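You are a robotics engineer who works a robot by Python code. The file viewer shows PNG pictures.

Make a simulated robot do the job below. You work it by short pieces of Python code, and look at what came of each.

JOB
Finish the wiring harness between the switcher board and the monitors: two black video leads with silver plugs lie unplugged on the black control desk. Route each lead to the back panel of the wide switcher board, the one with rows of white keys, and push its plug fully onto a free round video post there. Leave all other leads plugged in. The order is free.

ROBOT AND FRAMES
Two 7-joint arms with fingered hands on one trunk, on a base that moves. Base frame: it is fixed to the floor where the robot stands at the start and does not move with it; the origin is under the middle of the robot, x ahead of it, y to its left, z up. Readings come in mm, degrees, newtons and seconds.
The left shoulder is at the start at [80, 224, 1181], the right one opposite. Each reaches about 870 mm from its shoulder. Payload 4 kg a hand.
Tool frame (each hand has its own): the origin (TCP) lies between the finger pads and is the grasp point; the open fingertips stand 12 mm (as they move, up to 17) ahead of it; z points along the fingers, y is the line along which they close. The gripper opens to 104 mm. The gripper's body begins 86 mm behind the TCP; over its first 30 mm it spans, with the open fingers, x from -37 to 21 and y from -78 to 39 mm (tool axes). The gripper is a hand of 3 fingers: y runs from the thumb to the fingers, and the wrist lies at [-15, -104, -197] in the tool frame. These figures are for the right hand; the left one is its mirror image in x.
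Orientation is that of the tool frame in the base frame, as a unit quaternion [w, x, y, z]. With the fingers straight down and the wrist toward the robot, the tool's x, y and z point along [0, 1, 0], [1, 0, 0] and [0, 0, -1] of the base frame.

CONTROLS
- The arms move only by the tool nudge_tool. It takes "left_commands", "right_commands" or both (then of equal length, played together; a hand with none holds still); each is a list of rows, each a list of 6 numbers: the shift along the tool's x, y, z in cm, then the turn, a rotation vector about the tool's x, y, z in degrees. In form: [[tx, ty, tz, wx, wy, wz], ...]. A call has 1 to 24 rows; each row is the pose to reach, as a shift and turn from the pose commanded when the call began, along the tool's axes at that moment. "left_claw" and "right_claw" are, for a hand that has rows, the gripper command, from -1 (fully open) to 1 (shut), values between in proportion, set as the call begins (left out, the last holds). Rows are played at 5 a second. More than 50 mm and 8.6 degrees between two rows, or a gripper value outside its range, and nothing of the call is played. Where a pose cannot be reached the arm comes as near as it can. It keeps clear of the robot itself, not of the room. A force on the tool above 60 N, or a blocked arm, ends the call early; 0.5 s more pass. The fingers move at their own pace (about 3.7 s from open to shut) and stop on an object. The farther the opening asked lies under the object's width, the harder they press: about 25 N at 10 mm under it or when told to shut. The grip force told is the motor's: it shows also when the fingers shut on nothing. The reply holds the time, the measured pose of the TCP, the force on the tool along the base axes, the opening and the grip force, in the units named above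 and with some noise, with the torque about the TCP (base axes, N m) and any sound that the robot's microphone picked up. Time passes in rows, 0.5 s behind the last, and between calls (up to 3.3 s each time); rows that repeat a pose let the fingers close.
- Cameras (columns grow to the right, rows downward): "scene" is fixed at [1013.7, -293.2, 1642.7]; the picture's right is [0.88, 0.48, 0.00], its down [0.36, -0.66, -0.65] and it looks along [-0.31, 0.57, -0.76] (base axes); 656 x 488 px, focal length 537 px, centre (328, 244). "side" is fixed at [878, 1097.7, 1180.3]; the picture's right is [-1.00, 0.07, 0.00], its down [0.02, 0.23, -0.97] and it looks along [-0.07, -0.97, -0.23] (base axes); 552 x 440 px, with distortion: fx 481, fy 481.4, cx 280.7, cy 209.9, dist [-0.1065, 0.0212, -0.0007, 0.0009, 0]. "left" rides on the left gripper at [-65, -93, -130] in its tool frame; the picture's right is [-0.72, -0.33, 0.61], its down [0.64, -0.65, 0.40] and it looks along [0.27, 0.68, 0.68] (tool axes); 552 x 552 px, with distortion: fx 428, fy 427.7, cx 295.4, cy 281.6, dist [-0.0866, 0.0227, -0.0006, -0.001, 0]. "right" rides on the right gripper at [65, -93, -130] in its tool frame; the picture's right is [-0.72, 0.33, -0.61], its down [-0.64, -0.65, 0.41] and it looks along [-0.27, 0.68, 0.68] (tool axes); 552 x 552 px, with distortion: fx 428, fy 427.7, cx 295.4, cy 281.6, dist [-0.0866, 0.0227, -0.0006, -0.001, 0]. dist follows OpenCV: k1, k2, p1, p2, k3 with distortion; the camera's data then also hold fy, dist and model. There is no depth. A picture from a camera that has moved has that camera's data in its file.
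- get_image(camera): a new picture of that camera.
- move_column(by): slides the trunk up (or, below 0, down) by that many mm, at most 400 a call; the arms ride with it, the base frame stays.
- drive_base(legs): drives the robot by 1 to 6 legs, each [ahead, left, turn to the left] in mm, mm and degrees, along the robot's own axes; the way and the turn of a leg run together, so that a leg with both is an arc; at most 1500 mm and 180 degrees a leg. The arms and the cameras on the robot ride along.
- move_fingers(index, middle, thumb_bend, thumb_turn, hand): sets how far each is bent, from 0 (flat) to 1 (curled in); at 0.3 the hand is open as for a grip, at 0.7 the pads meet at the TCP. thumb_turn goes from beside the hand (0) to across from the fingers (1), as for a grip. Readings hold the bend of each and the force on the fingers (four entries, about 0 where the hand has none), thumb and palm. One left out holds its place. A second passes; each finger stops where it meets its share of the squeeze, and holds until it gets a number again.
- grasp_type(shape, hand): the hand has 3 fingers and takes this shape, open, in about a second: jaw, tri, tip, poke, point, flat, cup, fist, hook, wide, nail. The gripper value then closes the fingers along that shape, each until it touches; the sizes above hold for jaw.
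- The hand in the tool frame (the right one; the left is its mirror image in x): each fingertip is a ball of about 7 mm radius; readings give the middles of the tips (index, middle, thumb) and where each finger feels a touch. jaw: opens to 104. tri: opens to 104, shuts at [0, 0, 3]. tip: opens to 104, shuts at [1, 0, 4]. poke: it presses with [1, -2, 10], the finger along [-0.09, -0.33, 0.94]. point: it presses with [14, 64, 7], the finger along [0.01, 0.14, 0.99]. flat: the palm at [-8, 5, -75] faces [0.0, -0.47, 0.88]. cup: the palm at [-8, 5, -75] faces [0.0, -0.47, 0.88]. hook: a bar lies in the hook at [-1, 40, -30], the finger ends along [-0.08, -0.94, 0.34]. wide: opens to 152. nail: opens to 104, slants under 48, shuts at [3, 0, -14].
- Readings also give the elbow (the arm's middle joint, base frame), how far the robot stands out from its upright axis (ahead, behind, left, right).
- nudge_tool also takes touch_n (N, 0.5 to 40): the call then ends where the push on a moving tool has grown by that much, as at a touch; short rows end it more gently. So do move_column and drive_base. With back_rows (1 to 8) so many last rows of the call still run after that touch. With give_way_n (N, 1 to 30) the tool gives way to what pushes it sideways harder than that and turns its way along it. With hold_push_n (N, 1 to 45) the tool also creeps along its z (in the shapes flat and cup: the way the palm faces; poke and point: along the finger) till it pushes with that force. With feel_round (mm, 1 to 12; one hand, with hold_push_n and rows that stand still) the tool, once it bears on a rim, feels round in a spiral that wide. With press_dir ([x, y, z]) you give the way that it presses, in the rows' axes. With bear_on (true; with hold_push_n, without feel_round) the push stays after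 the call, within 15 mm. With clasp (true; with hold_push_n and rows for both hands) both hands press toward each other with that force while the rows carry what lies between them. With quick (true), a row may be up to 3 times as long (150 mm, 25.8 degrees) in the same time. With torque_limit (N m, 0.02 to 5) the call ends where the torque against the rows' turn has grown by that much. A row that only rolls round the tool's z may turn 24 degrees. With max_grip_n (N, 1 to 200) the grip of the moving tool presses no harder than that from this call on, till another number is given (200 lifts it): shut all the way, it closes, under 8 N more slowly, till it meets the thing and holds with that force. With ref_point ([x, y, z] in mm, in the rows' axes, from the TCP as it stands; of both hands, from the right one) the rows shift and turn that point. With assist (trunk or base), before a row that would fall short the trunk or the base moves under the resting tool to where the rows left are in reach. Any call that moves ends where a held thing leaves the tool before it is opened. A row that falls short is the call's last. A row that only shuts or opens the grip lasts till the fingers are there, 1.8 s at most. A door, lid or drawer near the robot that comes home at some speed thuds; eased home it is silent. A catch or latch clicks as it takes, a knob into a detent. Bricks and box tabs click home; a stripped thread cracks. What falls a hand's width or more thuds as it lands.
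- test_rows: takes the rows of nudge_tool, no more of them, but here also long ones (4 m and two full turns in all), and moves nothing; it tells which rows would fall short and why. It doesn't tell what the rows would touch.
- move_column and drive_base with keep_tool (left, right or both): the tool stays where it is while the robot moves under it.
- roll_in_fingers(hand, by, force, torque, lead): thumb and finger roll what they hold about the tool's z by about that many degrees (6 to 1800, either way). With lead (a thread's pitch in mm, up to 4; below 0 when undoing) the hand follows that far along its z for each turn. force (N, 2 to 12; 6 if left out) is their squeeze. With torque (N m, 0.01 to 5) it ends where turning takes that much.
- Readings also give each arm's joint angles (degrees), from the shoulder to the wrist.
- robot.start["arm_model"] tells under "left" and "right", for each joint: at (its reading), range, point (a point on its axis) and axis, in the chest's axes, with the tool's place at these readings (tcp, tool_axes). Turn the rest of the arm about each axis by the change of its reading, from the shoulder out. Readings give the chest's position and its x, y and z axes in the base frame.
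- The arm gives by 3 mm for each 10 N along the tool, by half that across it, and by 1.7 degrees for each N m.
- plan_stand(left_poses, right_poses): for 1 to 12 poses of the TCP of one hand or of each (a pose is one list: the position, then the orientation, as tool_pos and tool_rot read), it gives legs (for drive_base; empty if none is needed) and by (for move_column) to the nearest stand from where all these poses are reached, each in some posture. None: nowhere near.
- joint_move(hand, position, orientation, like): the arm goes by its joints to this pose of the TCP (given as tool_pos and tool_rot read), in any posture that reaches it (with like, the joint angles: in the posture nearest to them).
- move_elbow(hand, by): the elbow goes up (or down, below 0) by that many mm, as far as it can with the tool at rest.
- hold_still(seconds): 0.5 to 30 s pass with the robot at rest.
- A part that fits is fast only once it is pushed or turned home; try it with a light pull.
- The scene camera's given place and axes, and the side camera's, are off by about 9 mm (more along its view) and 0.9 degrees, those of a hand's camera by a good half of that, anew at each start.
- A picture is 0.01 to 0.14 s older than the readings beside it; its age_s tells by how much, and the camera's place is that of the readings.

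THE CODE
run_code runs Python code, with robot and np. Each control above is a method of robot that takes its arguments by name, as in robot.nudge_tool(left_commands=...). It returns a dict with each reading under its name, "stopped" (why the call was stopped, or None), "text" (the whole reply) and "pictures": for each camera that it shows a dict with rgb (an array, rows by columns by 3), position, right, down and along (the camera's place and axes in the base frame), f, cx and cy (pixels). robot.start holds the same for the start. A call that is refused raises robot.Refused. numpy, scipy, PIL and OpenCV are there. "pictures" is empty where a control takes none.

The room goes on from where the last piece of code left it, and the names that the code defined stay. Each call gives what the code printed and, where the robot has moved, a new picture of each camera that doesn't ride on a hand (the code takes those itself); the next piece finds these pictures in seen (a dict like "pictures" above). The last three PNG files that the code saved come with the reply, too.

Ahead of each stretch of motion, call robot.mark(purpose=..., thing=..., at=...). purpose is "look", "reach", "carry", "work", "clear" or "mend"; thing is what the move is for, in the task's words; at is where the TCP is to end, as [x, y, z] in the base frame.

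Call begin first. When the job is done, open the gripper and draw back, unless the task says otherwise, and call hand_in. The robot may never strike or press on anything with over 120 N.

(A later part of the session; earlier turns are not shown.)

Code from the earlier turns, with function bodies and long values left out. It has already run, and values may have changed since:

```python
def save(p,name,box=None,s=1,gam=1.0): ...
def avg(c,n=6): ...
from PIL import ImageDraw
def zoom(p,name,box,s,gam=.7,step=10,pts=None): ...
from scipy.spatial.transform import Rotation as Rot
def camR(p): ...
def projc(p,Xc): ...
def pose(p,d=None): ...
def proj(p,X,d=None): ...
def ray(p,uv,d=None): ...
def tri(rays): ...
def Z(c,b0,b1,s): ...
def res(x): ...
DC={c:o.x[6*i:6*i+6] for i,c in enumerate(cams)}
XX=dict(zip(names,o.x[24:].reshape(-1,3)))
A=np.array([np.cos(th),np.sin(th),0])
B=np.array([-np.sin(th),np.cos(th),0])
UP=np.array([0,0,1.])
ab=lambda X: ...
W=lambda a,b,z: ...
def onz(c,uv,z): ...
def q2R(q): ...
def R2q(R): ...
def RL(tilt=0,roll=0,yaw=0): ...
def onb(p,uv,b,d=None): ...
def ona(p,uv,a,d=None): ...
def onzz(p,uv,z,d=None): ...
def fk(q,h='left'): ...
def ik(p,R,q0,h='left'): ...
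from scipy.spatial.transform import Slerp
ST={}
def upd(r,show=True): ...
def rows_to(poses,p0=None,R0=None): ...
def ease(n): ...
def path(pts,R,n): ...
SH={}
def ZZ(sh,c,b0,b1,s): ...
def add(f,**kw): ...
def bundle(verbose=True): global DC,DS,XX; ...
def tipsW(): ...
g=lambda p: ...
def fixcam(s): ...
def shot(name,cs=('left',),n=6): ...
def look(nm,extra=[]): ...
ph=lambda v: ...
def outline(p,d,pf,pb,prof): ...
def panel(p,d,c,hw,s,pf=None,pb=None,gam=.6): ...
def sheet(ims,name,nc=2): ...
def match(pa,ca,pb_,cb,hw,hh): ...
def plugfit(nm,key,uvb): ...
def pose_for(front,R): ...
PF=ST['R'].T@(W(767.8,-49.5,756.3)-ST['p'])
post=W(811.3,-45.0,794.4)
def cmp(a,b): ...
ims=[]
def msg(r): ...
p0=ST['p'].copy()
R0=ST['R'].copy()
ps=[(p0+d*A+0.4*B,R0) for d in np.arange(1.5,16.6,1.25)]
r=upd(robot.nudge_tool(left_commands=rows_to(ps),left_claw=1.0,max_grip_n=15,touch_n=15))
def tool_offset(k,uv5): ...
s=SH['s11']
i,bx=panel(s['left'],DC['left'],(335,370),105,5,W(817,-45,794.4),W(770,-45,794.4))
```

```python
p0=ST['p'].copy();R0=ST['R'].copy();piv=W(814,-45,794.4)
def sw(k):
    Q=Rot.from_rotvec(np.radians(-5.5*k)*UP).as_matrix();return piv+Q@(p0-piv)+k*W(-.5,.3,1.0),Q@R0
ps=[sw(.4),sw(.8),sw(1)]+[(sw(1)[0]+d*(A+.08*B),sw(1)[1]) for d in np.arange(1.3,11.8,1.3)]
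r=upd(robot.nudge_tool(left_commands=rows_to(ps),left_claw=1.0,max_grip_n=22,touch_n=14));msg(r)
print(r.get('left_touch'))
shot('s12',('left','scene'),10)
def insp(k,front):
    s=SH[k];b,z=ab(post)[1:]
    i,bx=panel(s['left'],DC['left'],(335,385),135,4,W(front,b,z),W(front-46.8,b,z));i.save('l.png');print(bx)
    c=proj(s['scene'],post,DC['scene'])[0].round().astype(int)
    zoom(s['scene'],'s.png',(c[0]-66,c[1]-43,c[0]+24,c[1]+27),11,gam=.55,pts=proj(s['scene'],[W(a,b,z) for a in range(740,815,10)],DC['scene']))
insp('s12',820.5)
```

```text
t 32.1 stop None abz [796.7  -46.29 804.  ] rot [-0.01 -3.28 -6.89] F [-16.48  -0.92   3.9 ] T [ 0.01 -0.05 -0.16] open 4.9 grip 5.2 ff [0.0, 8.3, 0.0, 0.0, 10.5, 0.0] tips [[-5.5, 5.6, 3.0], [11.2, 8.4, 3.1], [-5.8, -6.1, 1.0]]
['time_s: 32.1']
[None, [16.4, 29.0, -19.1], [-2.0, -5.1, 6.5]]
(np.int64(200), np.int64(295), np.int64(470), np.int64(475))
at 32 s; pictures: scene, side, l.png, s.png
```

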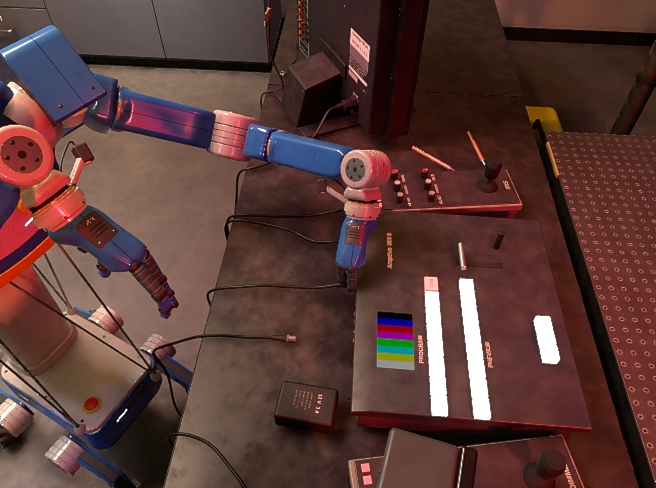

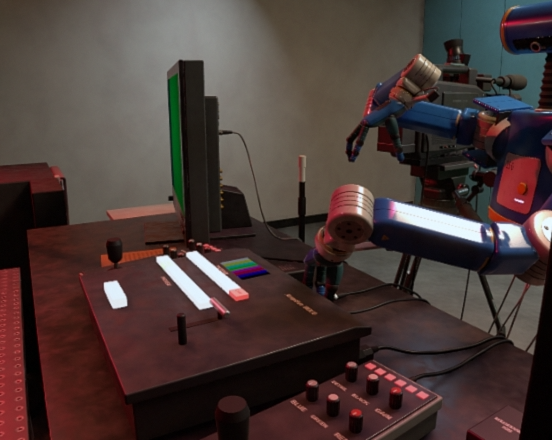

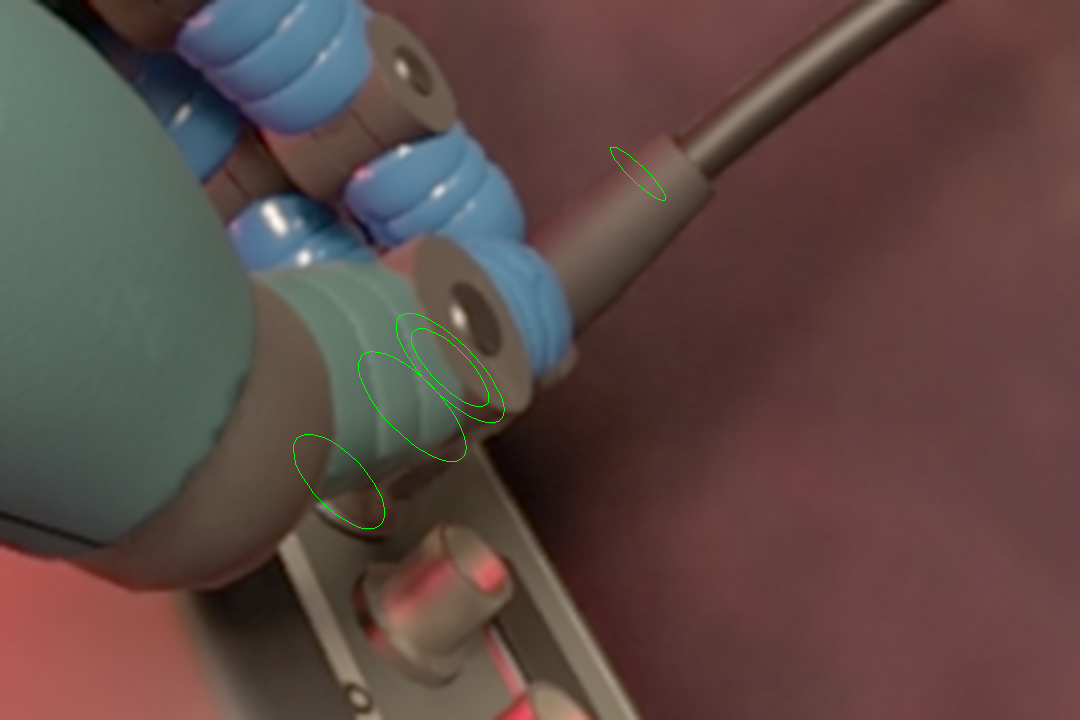

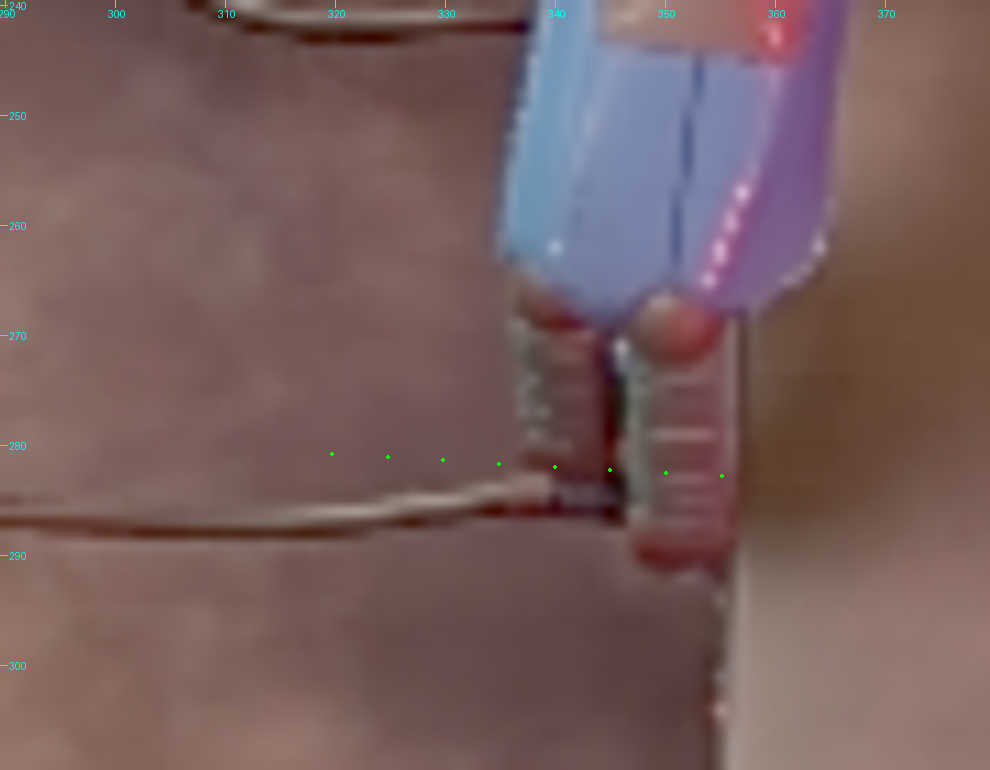

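```python
s=SH['s12']
X=tri([ray(s['left'],(372.5,334.75),DC['left']),ray(s['scene'],(339.5,283.4),DC['scene'])]);print(ab(X),[ab(onzz(s['left'],(372.5,334.75),z,DC['left'])) for z in (789,791,793)],tool_offset('s12',(200+477/4-.5,295+561/4-.5)))
ims=[]
for k in('s2','s3b','s5','s6'):
    s=SH[k];c=proj(s['left'],post+5*A,DC['left'])[0];c[1]=min(c[1],531);i,bx=panel(s['left'],DC['left'],c,30,9,gam=.5);dr=ImageDraw.Draw(i)
    for o in outline(s['left'],DC['left'],post,post+A,[(0,4.5),(10,7.5)]):
        for q in (o-bx[:2]+.5)*9: dr.point(tuple(q),fill=(255,255,0))
    ims.append(i)
ims.append(panel(SH['s12']['left'],DC['left'],(300,425),30,9,gam=.45)[0]);ims.append(panel(SH['s11']['left'],DC['left'],(285,435),30,9,gam=.45)[0])
sheet(ims,'m.png')
```

```text
[774.81 -45.19 788.24] [array([770.06, -45.12, 789.  ]), array([769.6 , -43.75, 791.  ]), array([769.13, -42.37, 793.  ])] [-0.16 -0.36  0.  ]
at 32 s; pictures: m.png
```

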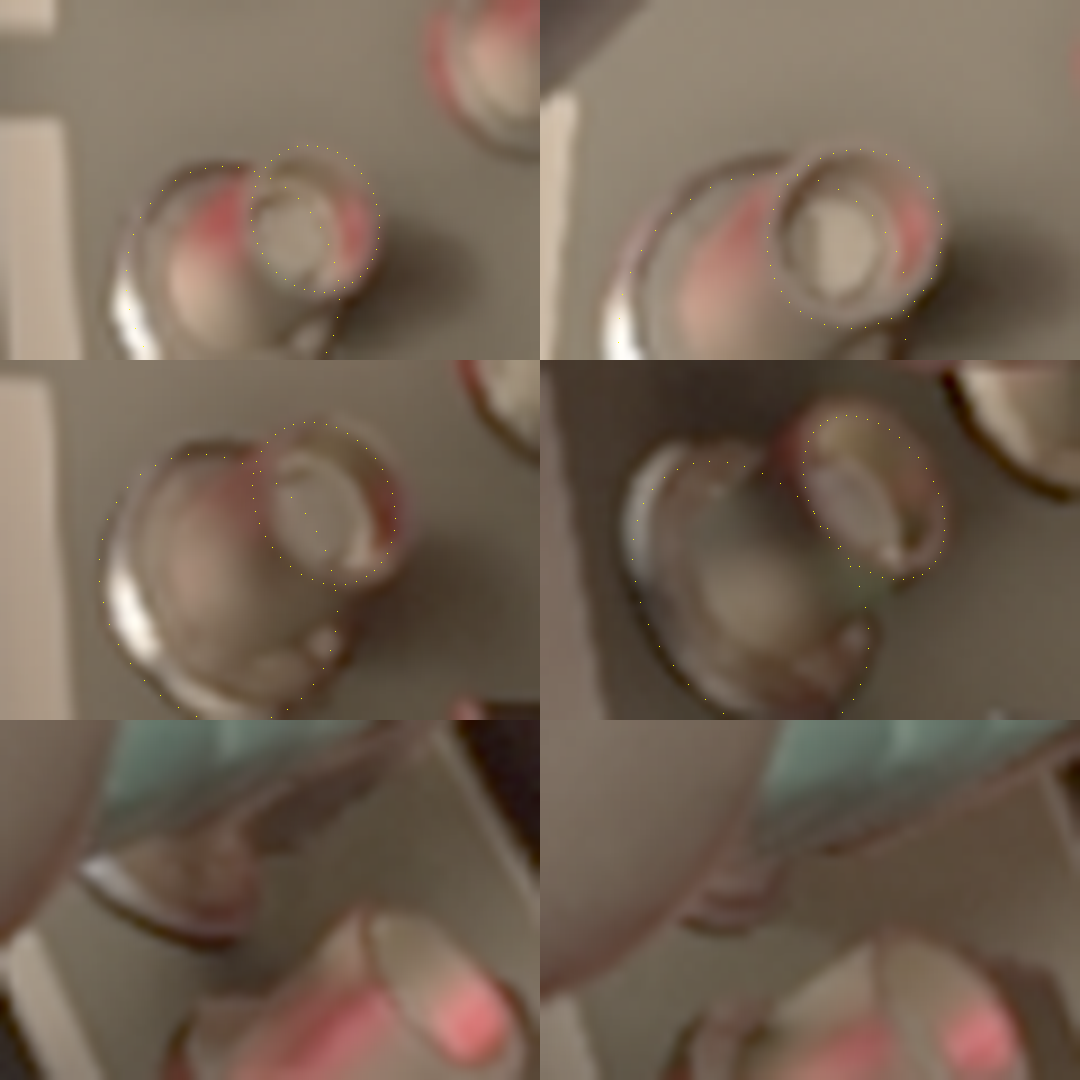

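```python
g2=W(781,-46.8,796)
robot.mark(purpose='mend',thing='first plug, to grip it anew after the fingers slipped',at=[float(x) for x in g2])
t=robot.test_rows(left_commands=[[0,0,0,0,0,0]]);print(t['text'],t.keys())
import re,ast
def cmdoff():
    t=robot.test_rows(left_commands=[[0,0,0,0,0,0]])['text'];return (np.array(ast.literal_eval(t[t.index('[['):t.index(']]')+2]))-tipsW()).mean(0)
off=cmdoff();print(ab(off))
ps=path([W(791,-46.5,803.5),W(784,-46.7,801),g2],RL(4,-1,0),6)
r=upd(robot.nudge_tool(left_commands=rows_to(ps,ST['p']+off),left_claw=0.55));msg(r)
shot('s13',('left','scene'),10)
insp('s13',820.5)
```

```text
every row is in reach
left fingertips at the last pose, as now bent (base frame): [[745.0, 287.0, 797.0], [762.0, 290.0, 798.0], [742.0, 298.0, 799.0]] dict_keys(['stopped', 'text', 'every row is in reach', 'left fingertips at the last pose, as now bent (base frame)', 'pictures'])
[ 6.55  1.88 -3.63]
t 33.7 stop None abz [780.94 -46.12 796.3 ] rot [-0.74 -3.94  0.12] F [ 0.12  0.27 -0.3 ] T [0.01 0.   0.03] open 23.6 grip 0.1 ff [0.0, 0.0, 0.0, 0.1, 0.1, 0.0] tips [[-6.1, 17.8, 4.3], [10.8, 19.6, 4.5], [-0.2, -19.7, 2.9]]
['time_s: 33.7']
(np.int64(200), np.int64(295), np.int64(470), np.int64(475))
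at 34 s; pictures: scene, side, l.png, s.png
```

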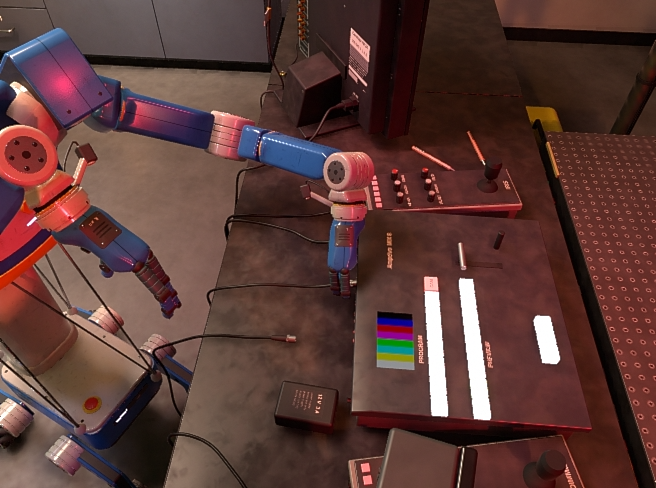

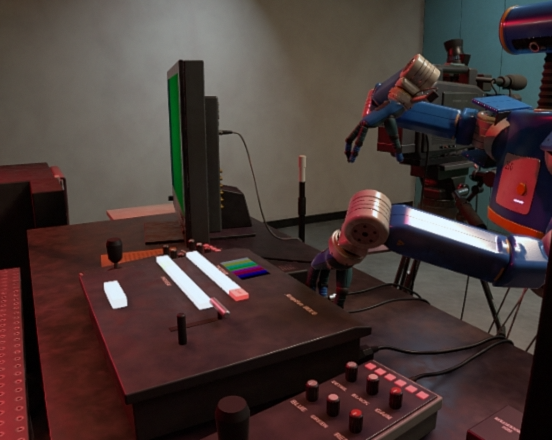

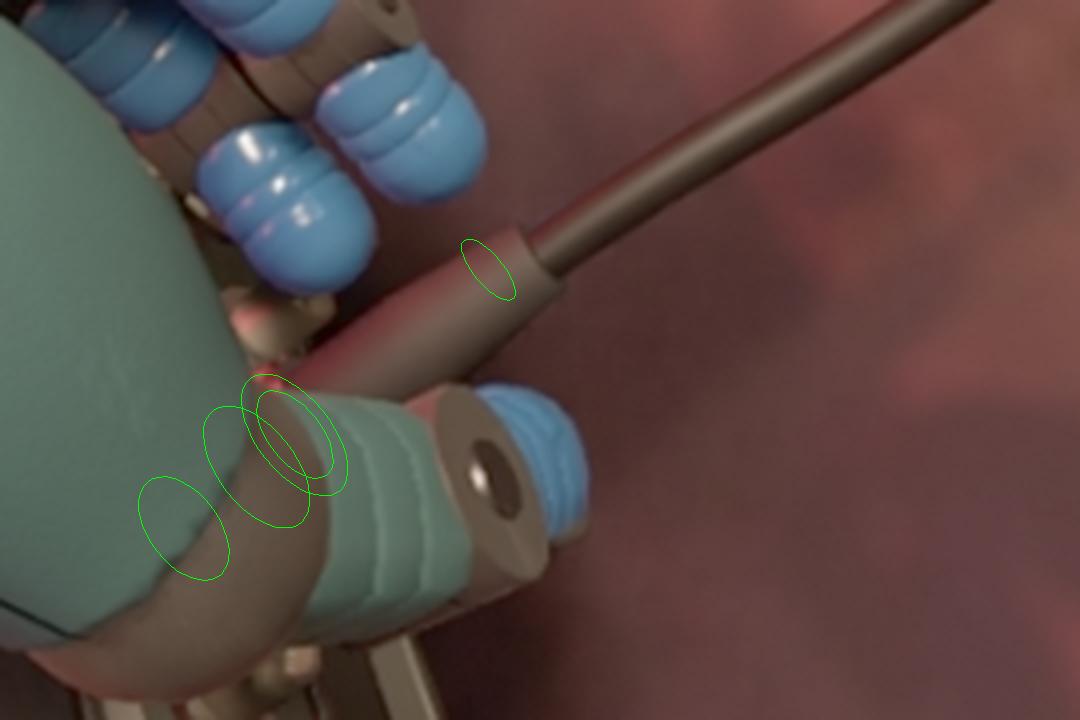

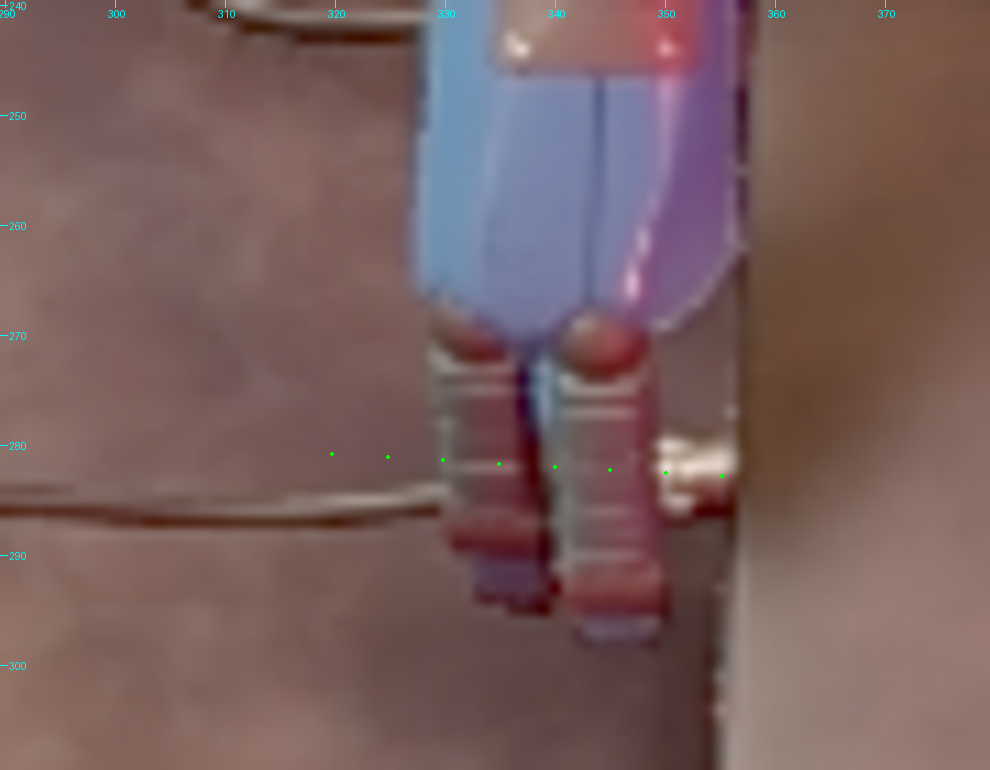

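```python
s=SH['s13']
for z in (788,790,792,794):
    X=onzz(s['left'],(334.5,358.75),z,DC['left']);print(ab(X),proj(s['scene'],X+(X-post)*.22,DC['scene']))
print(ab(tipsW()))
X=onzz(s['left'],(334.5,358.75),791,DC['left']);ax=(W(814,-45,794.4)-X);ax/=np.linalg.norm(ax)
sheet([panel(s['scene'],DC['scene'],(342,282),24,14,X+46.8*ax,X)[0],panel(s['left'],DC['left'],(300,385),56,6,X+46.8*ax,X)[0],
 panel(SH['s3b']['left'],DC['left'],(92,165),24,14)[0],panel(SH['s6']['left'],DC['left'],(162,125),24,14)[0],
 panel(SH['s0']['left'],DC['left'],(335,410),24,14)[0],panel(SH['s2']['right'],DC['right'],(296,236),24,14)[0]],'m.png')
```

```text
[771.3  -46.67 788.  ] [[330.96 284.63]]
[770.35 -45.26 790.  ] [[330.45 283.17]]
[769.4  -43.86 792.  ] [[329.93 281.7 ]]
[768.45 -42.45 794.  ] [[329.41 280.23]]
[[775.18 -63.99 791.82]
 [792.06 -65.74 792.81]
 [780.9  -26.46 793.14]]
at 34 s; pictures: m.png
```

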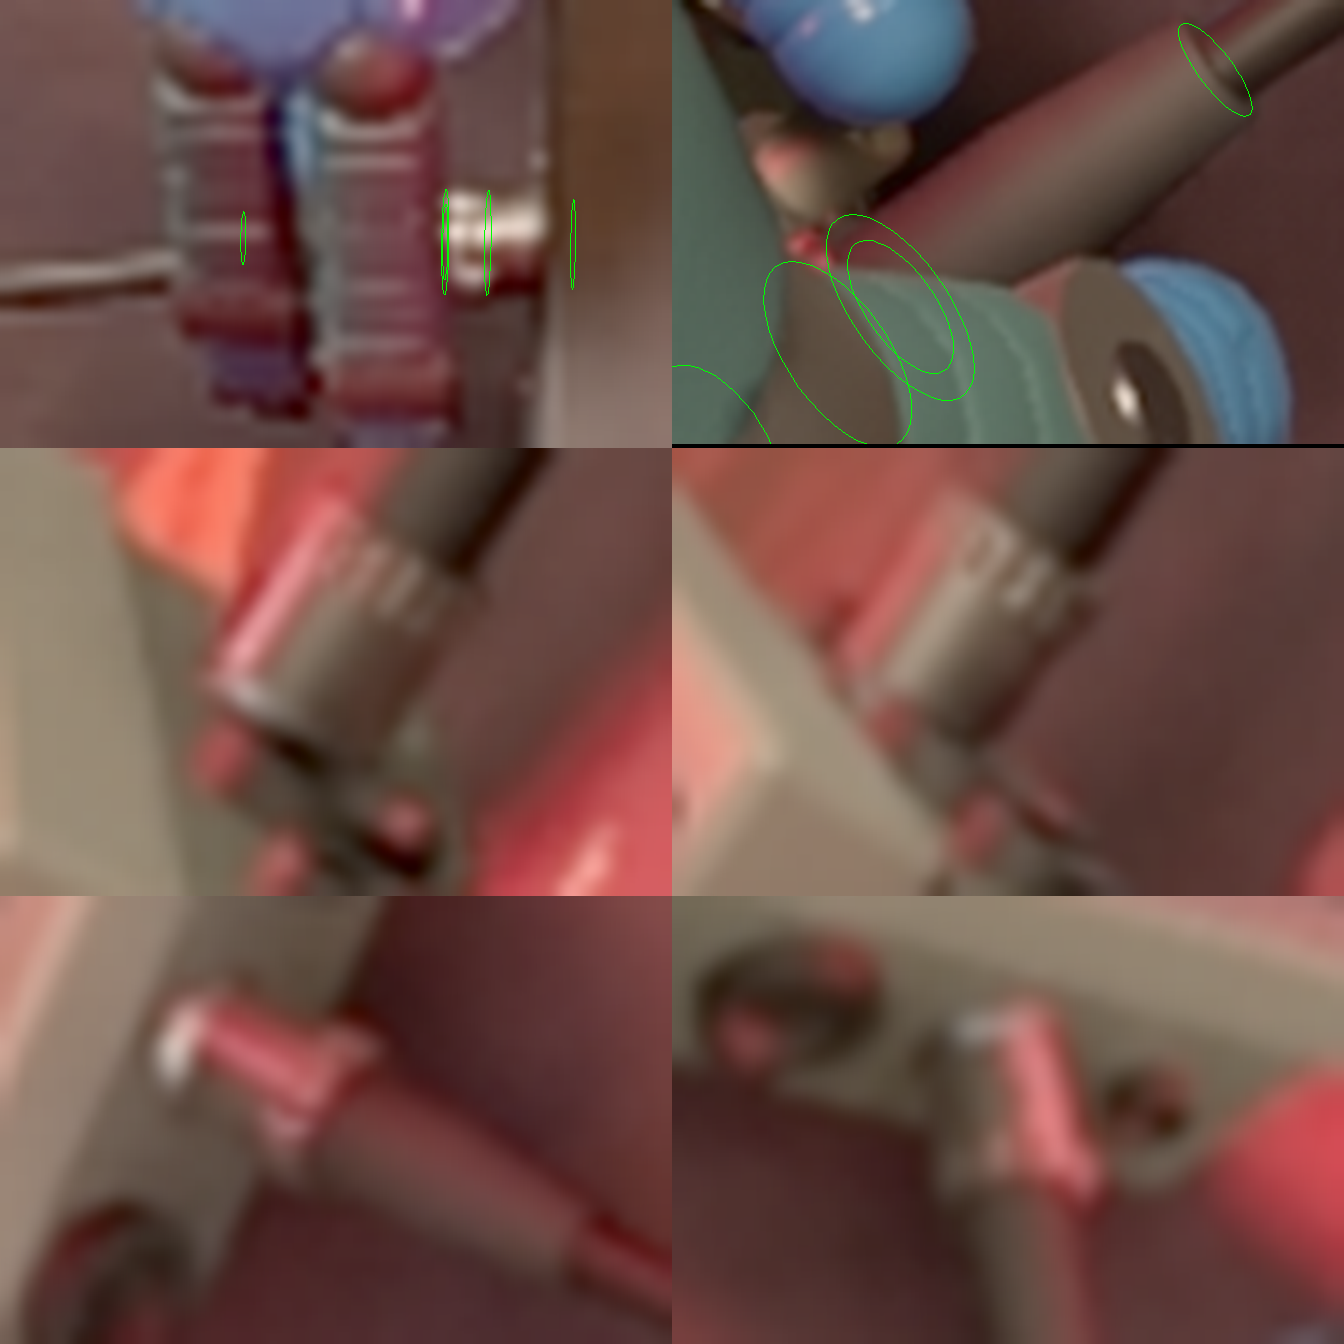

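```python
def chest(k):
    rr=SH[k]['r'];return np.array(rr['chest position']),np.array(rr['chest axes']).T
c0,C0=chest('s13');loc=C0.T@(SH['s13']['p']-c0)
for k in('s9','s10','s11','s12','s13'):
    c,C=chest(k);rr=SH[k]['r'];pf,Rf,_=fk(np.array(rr['left_joint angles']))
    print(k,c,'trunk-made shift',ab(c+C@loc-SH['s13']['p']),'F',ab(rr['left_force']),'tool-fk',ab(SH[k]['p']-(c+C@pf)))
```

```text
s9 [  91.3    0.9 1068.9] trunk-made shift [0.53 0.01 1.06] F [-0.85  0.06 -0.9 ] tool-fk [ 3.28  2.55 -2.87]
s10 [  90.8    0.7 1068.9] trunk-made shift [0.14 0.03 1.44] F [-1.56 -0.05  0.  ] tool-fk [ 2.9   1.19 -3.6 ]
s11 [  90.5    0.7 1068.6] trunk-made shift [0.18 0.19 1.95] F [-5.52 -0.77  0.4 ] tool-fk [ 1.81 -0.16 -4.2 ]
s12 [  87.2   -1.9 1068.3] trunk-made shift [-3.27 -0.71  3.29] F [-16.48  -0.92   3.9 ] tool-fk [ 3.27  0.74 -3.2 ]
s13 [  90.8    0.7 1067.8] trunk-made shift [ 0.01 -0.   -0.  ] F [ 0.12  0.27 -0.3 ] tool-fk [ 2.99  0.95 -2.01]
at 34 s; pictures: none, as the robot has not moved
```

```python
g2=W(781.5,-47.6,793.4);Rg=RL(7,-1,0.8)
off=cmdoff();print(ab(off))
r=upd(robot.nudge_tool(left_commands=rows_to([(g2,Rg)]),left_claw=0.7))
print(ab(tipsW()))
shot('s14',('left',),4)
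p0=ST['p'].copy();R0=ST['R'].copy()
lev=W(781.3,-46.9,797.3);Rl=RL(1.5,-1,0)
robot.mark(purpose='work',thing='press the first plug home on the video post',at=[float(x) for x in lev+6*A])
mid=Slerp([0,1],Rot.from_matrix([R0,Rl]))(.5).as_matrix()
ps=[(g2,Rg),(g2,Rg),((g2+lev)/2+.5*A,mid),(lev+A,Rl)]+[(lev+W(s_,.07*f,-.15*f),Rl) for s_,f in [(4,8),(8,14),(12,20),(15,24),(15,22),(10,10),(6,2)]]
r=upd(robot.nudge_tool(left_commands=rows_to(ps),left_claw=1.0,max_grip_n=24));msg(r)
print(r.get('left_touch'))
shot('s15',('left','scene'),10)
insp('s15',820.5)
```

```text
[ 0.52 -0.57  0.08]
t 34.4 stop None abz [781.02 -48.57 792.2 ] rot [-0.91 -6.84  0.73] F [0.11 1.93 0.1 ] T [-0.01 -0.    0.  ] open 20.5 grip 15.9 ff [0.1, 0.0, 0.0, 0.1, 1.9, 0.0] tips [[-6.8, 12.0, 1.7], [10.5, 13.9, 2.7], [-0.5, -12.1, 0.8]]
[[774.62 -60.69 789.9 ]
 [791.93 -62.37 791.  ]
 [780.48 -36.5  791.15]]
t 37.2 stop None abz [786.77 -46.59 796.2 ] rot [-1.26 -1.48  0.1 ] F [-4.48 -1.14 -2.2 ] T [-0.03  0.03  0.02] open 9.1 grip 24.2 ff [14.0, 6.9, 0.1, 0.0, 20.1, 0.1] tips [[-8.0, 12.0, 3.9], [9.9, 10.0, 3.0], [-5.8, -7.3, 1.6]]
['time_s: 37.2']
[[-9.4, 8.4, 3.3], [11.2, 6.2, 1.3], [-5.3, -4.0, 0.8]]
(np.int64(200), np.int64(295), np.int64(470), np.int64(475))
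at 37 s; pictures: scene, side, l.png, s.png
```

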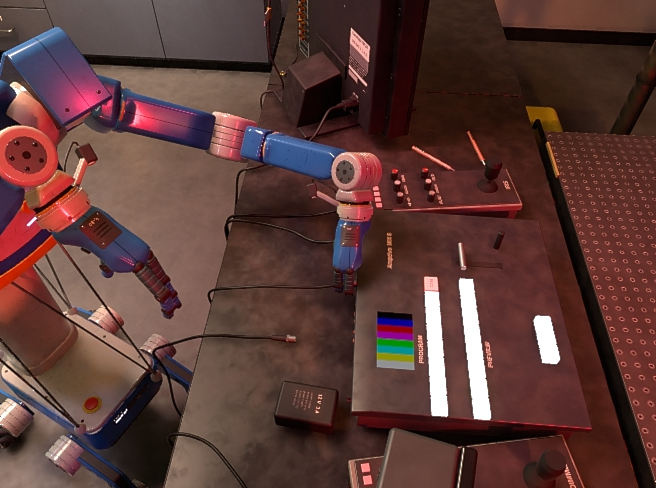

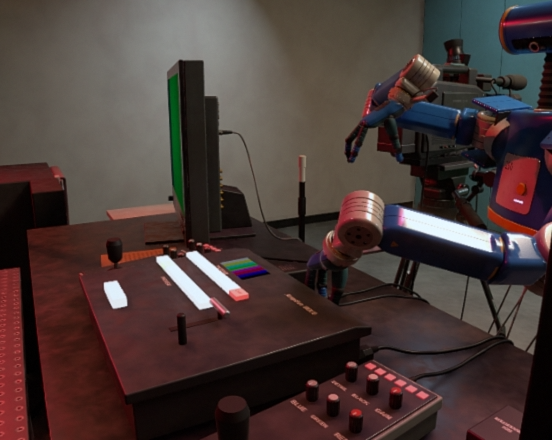

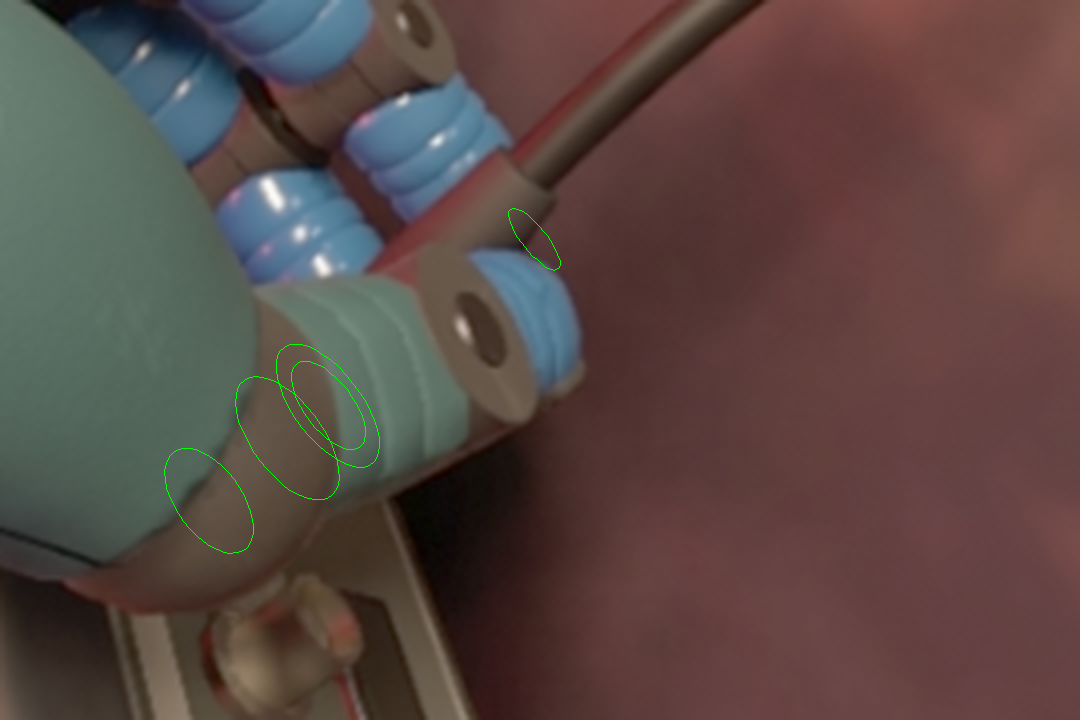

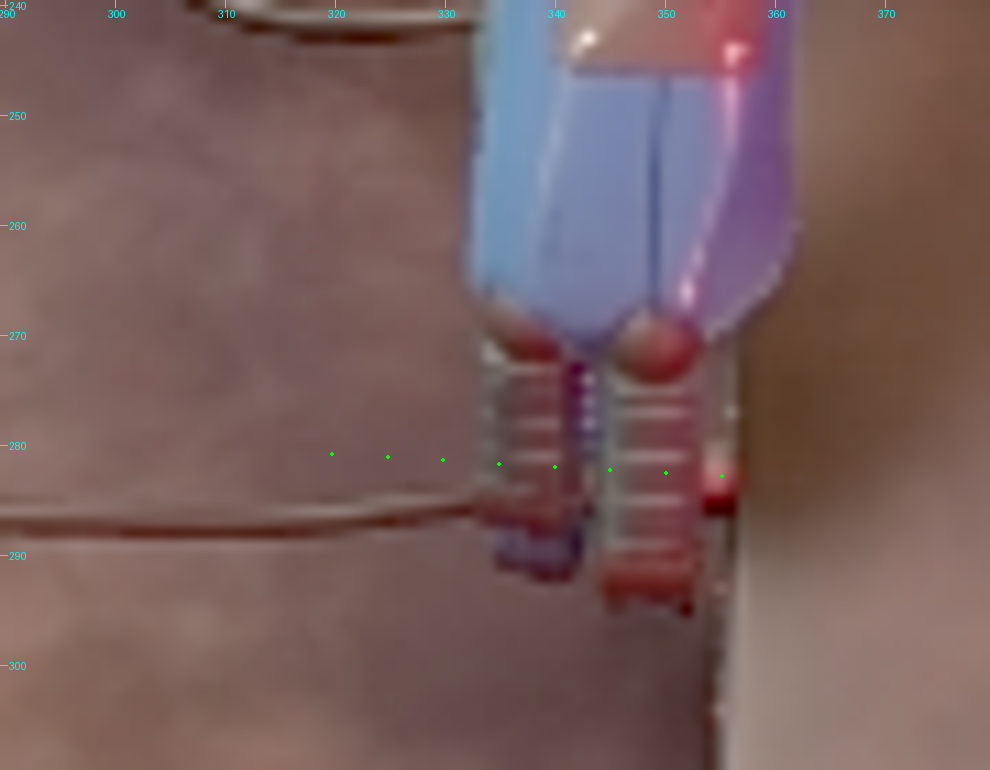

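```python
s=SH['s15']
for z in (792,794,796,798):
    X=onzz(s['left'],(331.5,338.5),z,DC['left']);print(ab(X),proj(s['scene'],X+(X-post)*.15,DC['scene']))
print(tool_offset('s15',(200+325/4-.5,295+620/4-.5)),ab(cmdoff()))
p0=ST['p'].copy();R0=ST['R'].copy()
ps=[(p0+W(3.5,.8,-.9),RL(2,-1,-.5)),(p0+W(7,1.6,-1.7),RL(2.5,-1,-1))]+[(p0+W(7+.4*k,1.6+.9*k,-1.8),RL(3,-1,-1-.6*k)) for k in range(1,7)]
r=upd(robot.nudge_tool(left_commands=rows_to(ps),left_claw=1.0,max_grip_n=20));msg(r)
print(r.get('left_touch'),ab(cmdoff()))
shot('s16',('left','scene'),10)
insp('s16',819.5)
```

```text
[772.54 -53.25 792.  ] [[332.88 286.25]]
[771.73 -51.72 794.  ] [[332.47 284.8 ]]
[770.92 -50.18 796.  ] [[332.07 283.35]]
[770.11 -48.65 798.  ] [[331.66 281.9 ]]
[0.09 0.8  0.  ] [1.36 0.54 2.22]
t 39.1 stop None abz [790.38 -44.72 797.  ] rot [-0.97 -2.84 -5.14] F [-15.85  -6.27  -2.  ] T [ 0.07  0.07 -0.18] open 10.4 grip 19.6 ff [12.5, 8.3, 0.0, 0.0, 15.2, 0.0] tips [[-5.9, 13.5, 4.2], [10.8, 11.9, 3.6], [-7.3, -6.8, 1.1]]
['time_s: 39.1', 'heard: snap']
[[-5.8, 9.2, 2.6], [12.4, 7.3, 2.3], [-4.6, -1.4, 1.8]] [ 7.55  5.27 -0.76]
(np.int64(200), np.int64(295), np.int64(470), np.int64(475))
at 39 s; pictures: scene, side, l.png, s.png
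```

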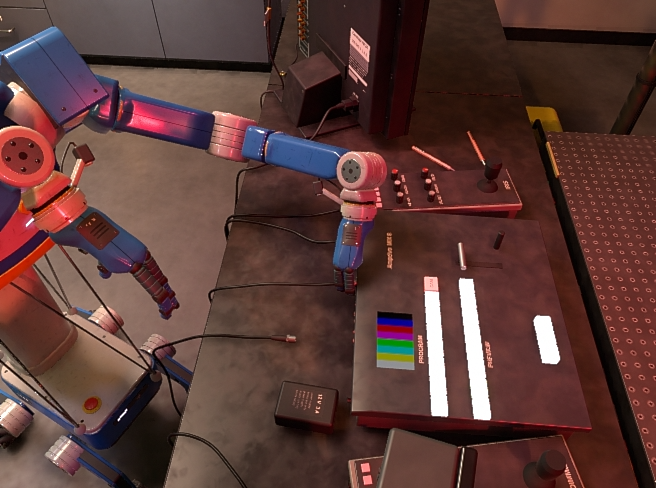

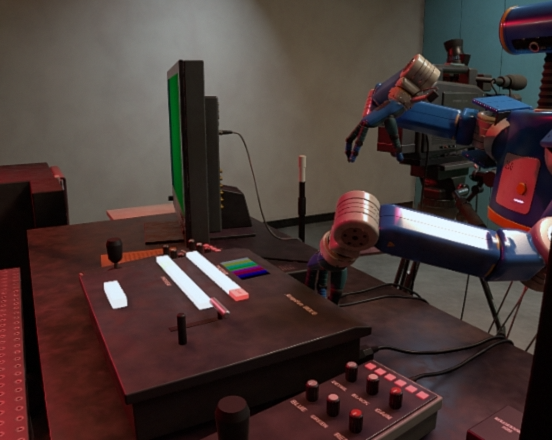

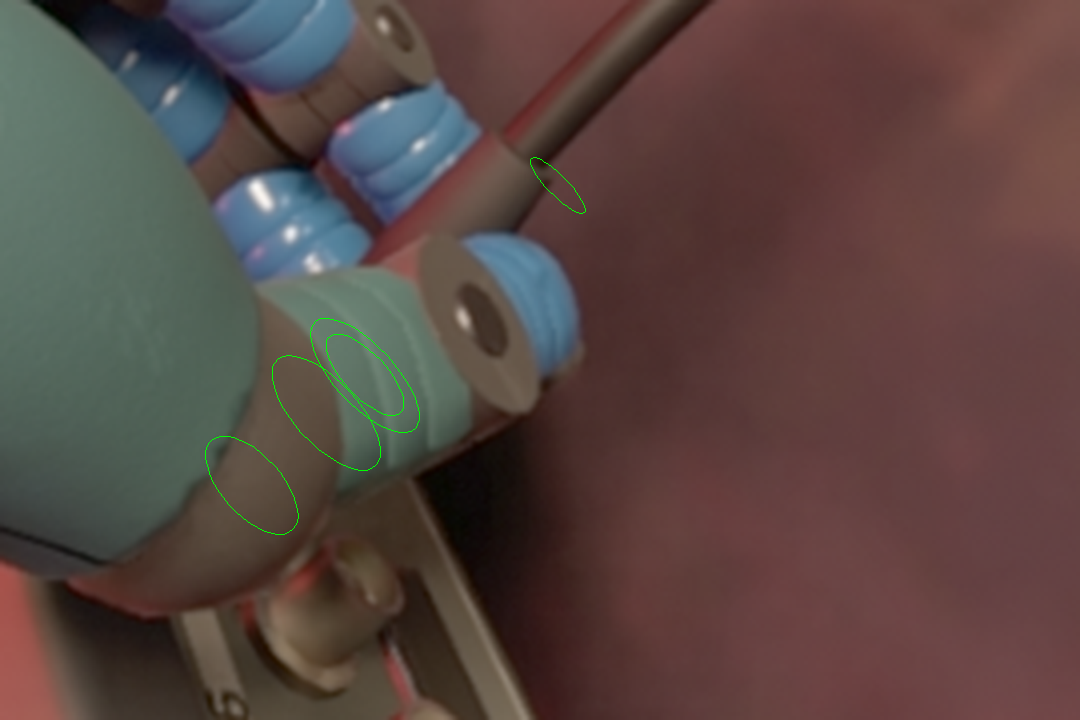

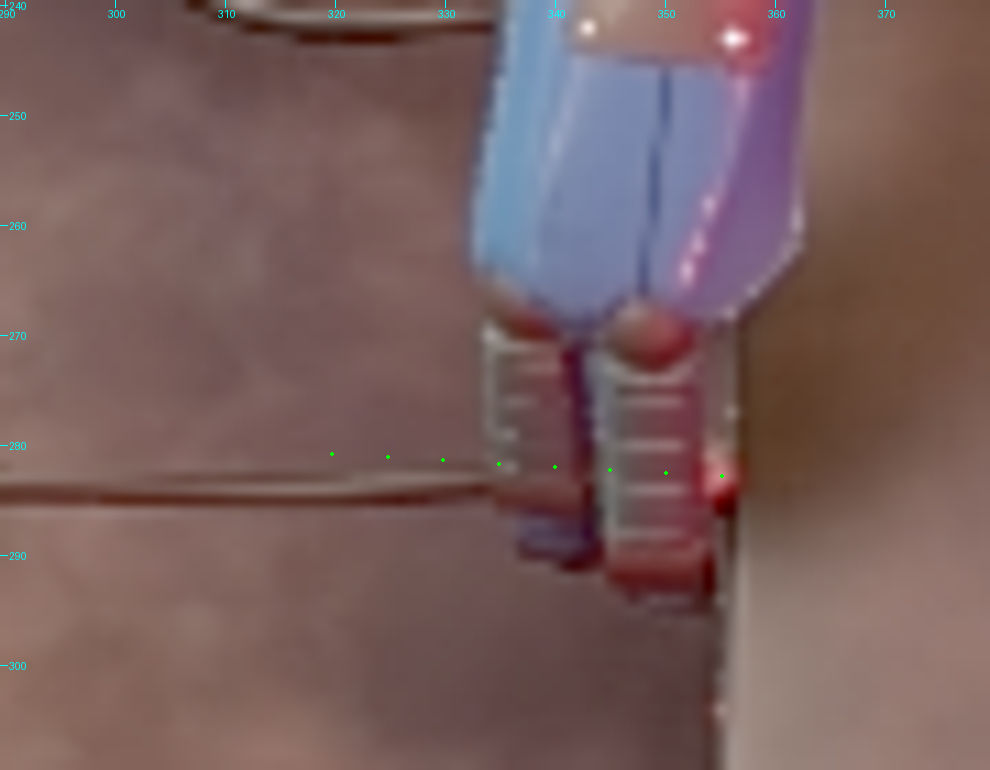

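```python
s=SH['s16']
for z in (794,796,798):
    X=onzz(s['left'],(329,334),z,DC['left']);print(ab(X),proj(s['scene'],X+(X-post)*.15,DC['scene']))
print(tool_offset('s16',(200+368/4-.5,295+574/4-.5)))
p0=ST['p'].copy();R0=ST['R'].copy()
robot.mark(purpose='work',thing='check the first plug with a light pull',at=[float(x) for x in p0-6*A])
ps=[(p0+k*W(-14,-5.6,.3),RL(3,-1,-5+2*k)) for k in (.25,.55,.8,1,1)]
r=upd(robot.nudge_tool(left_commands=rows_to(ps),left_claw=1.0,max_grip_n=13));msg(r)
print(r.get('left_touch'),ab(cmdoff()),ab(r['left_mean force']) if 'left_mean force' in r else None)
shot('s17',('left','scene'),10)
insp('s17',819.5)
```

```text
[775.   -51.31 794.  ] [[334.4  284.72]]
[774.28 -49.67 796.  ] [[334.05 283.23]]
[773.57 -48.03 798.  ] [[333.7  281.73]]
[ 0.03 -1.06  0.  ]
t 40.4 stop None abz [786.99 -43.94 796.5 ] rot [-1.01 -3.53 -2.46] F [ 4.65  1.28 -0.2 ] T [ 0.01 -0.05  0.03] open 10.5 grip 13.4 ff [6.7, 3.3, 0.1, 0.0, 10.3, 0.0] tips [[-6.3, 12.1, 4.2], [11.5, 10.8, 2.2], [-2.6, -8.4, 1.7]]
['time_s: 40.4']
[[-5.8, 7.1, 2.7], [9.2, 5.5, 2.6], [-2.0, -2.6, 0.8]] [-3.17 -1.49 -0.6 ] None
(np.int64(200), np.int64(295), np.int64(470), np.int64(475))
at 40 s; pictures: scene, side, l.png, s.png
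```

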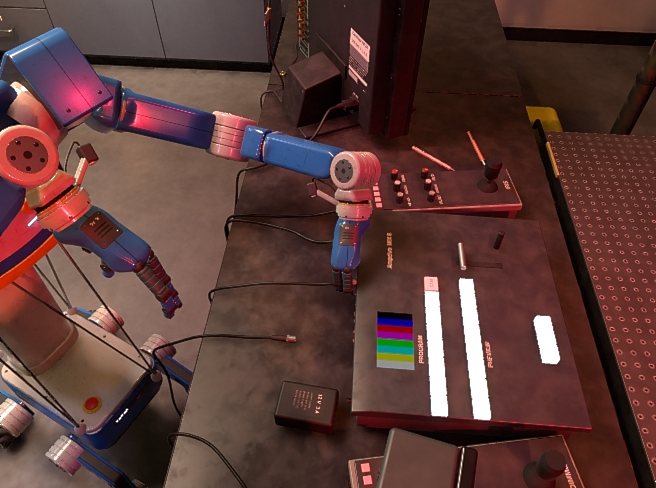

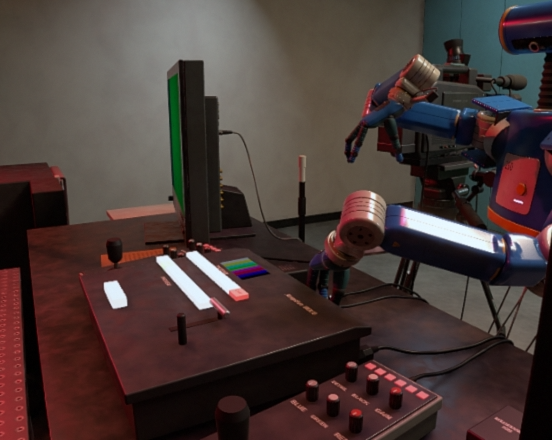

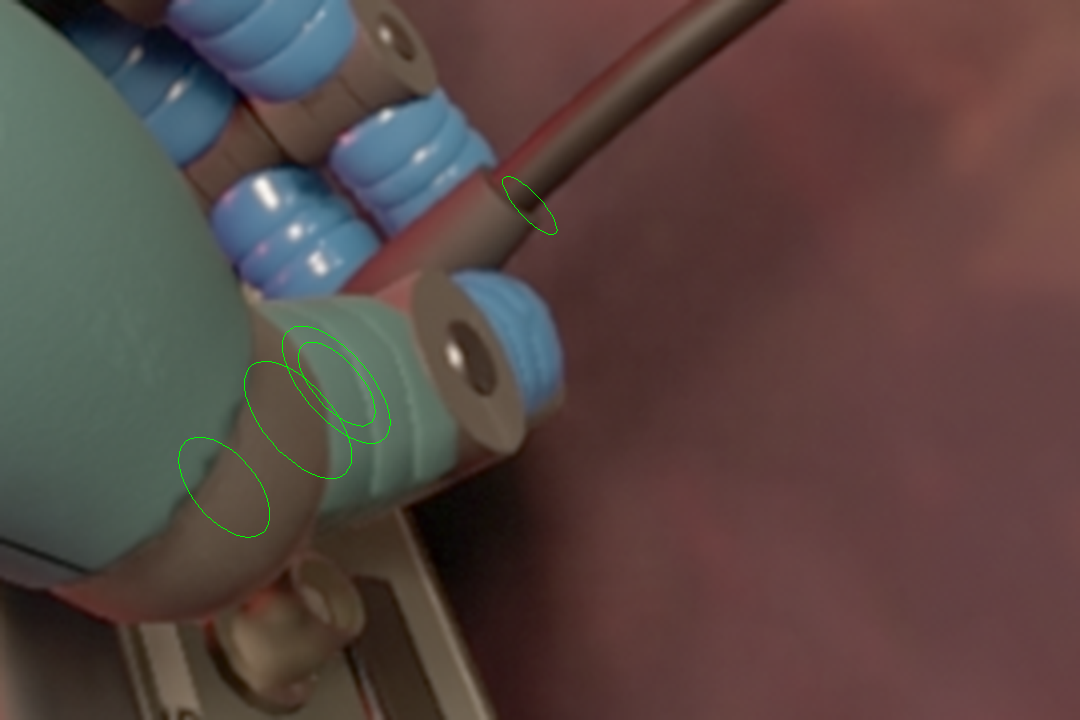

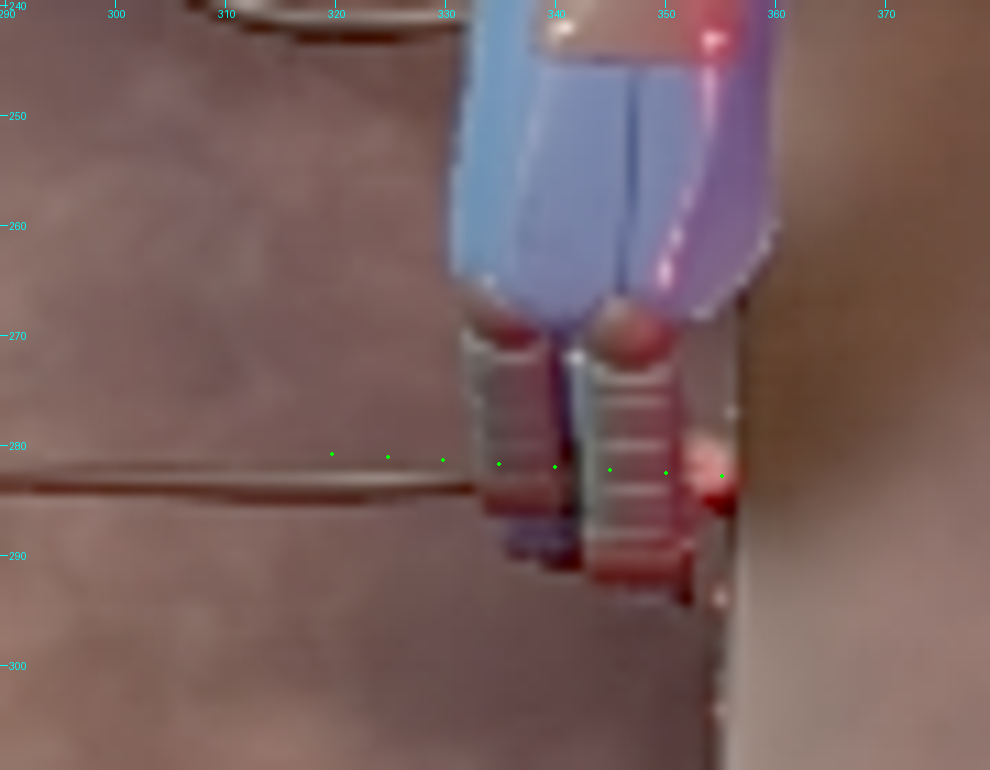

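```python
off=cmdoff();p0=ST['p'].copy();R0=ST['R'].copy()
up=W(776,-46,826)
robot.mark(purpose='clear',thing='first plug',at=[float(x) for x in up])
ps=[(p0+W(-1.5,-1,0),R0),(p0+W(-2,-1.5,1),R0),(p0+W(-3,-2,6),R0),(p0+W(-6,-2,17),RL(3,-1,-1)),(up,RL(3,-1,0))]
r=upd(robot.nudge_tool(left_commands=rows_to(ps,p0+off),left_claw=0.56));msg(r)
shot('s18',('left','scene'),8)
insp('s18',820.5)
g1=W(669.8,-158.4,762.3);Rg=RL(1,-1,0)
robot.mark(purpose='reach',thing='silver plug of the second video lead',at=[float(x) for x in g1])
r=upd(robot.nudge_tool(left_commands=rows_to(path([W(730,-97,826),W(680,-149,802),W(669.8,-158.4,774)],Rg,10),ST['p']+cmdoff())));msg(r)
shot('s19',('left','scene','side','right'),8)
s=SH['s19']
sheet([panel(s['left'],DC['left'],(320,385),81,4,XX['p2f'],XX['p2b'])[0],panel(s['left'],DC['left'],(100,490),81,4,XX['lo6']+46.6*A*0,XX['lo6']+A)[0],panel(s['right'],DC['right'],(81,170),81,4,XX['p2f'],XX['p2b'])[0],panel(s['scene'],DC['scene'],(335,283),27,12,W(820.5,-45,794.4),W(773.7,-45,794.4))[0]],'m.png')
```

```text
t 41.9 stop None abz [776.17 -45.47 827.4 ] rot [-1.02 -3.06 -0.24] F [0.7  0.34 0.2 ] T [0.   0.01 0.  ] open 22.9 grip 0.1 ff [0.0, 0.0, 0.0, 0.1, 0.1, 0.1] tips [[-6.5, 17.4, 3.5], [11.0, 18.0, 4.5], [-0.3, -18.5, 2.8]]
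['time_s: 41.9']
(np.int64(200), np.int64(295), np.int64(470), np.int64(475))
t 44.3 stop None abz [ 669.63 -159.68  775.2 ] rot [-1.   -0.84  0.46] F [ 0.09 -0.04 -0.7 ] T [-0.03 -0.03  0.04] open 23.9 grip 0.1 ff [0.0, 0.1, 0.0, 0.1, 0.1, 0.1] tips [[-6.5, 17.4, 3.5], [11.0, 18.0, 4.5], [-0.6, -21.0, 3.2]]
['time_s: 44.3']
at 44 s; pictures: scene, side, l.png, s.png, m.png
```

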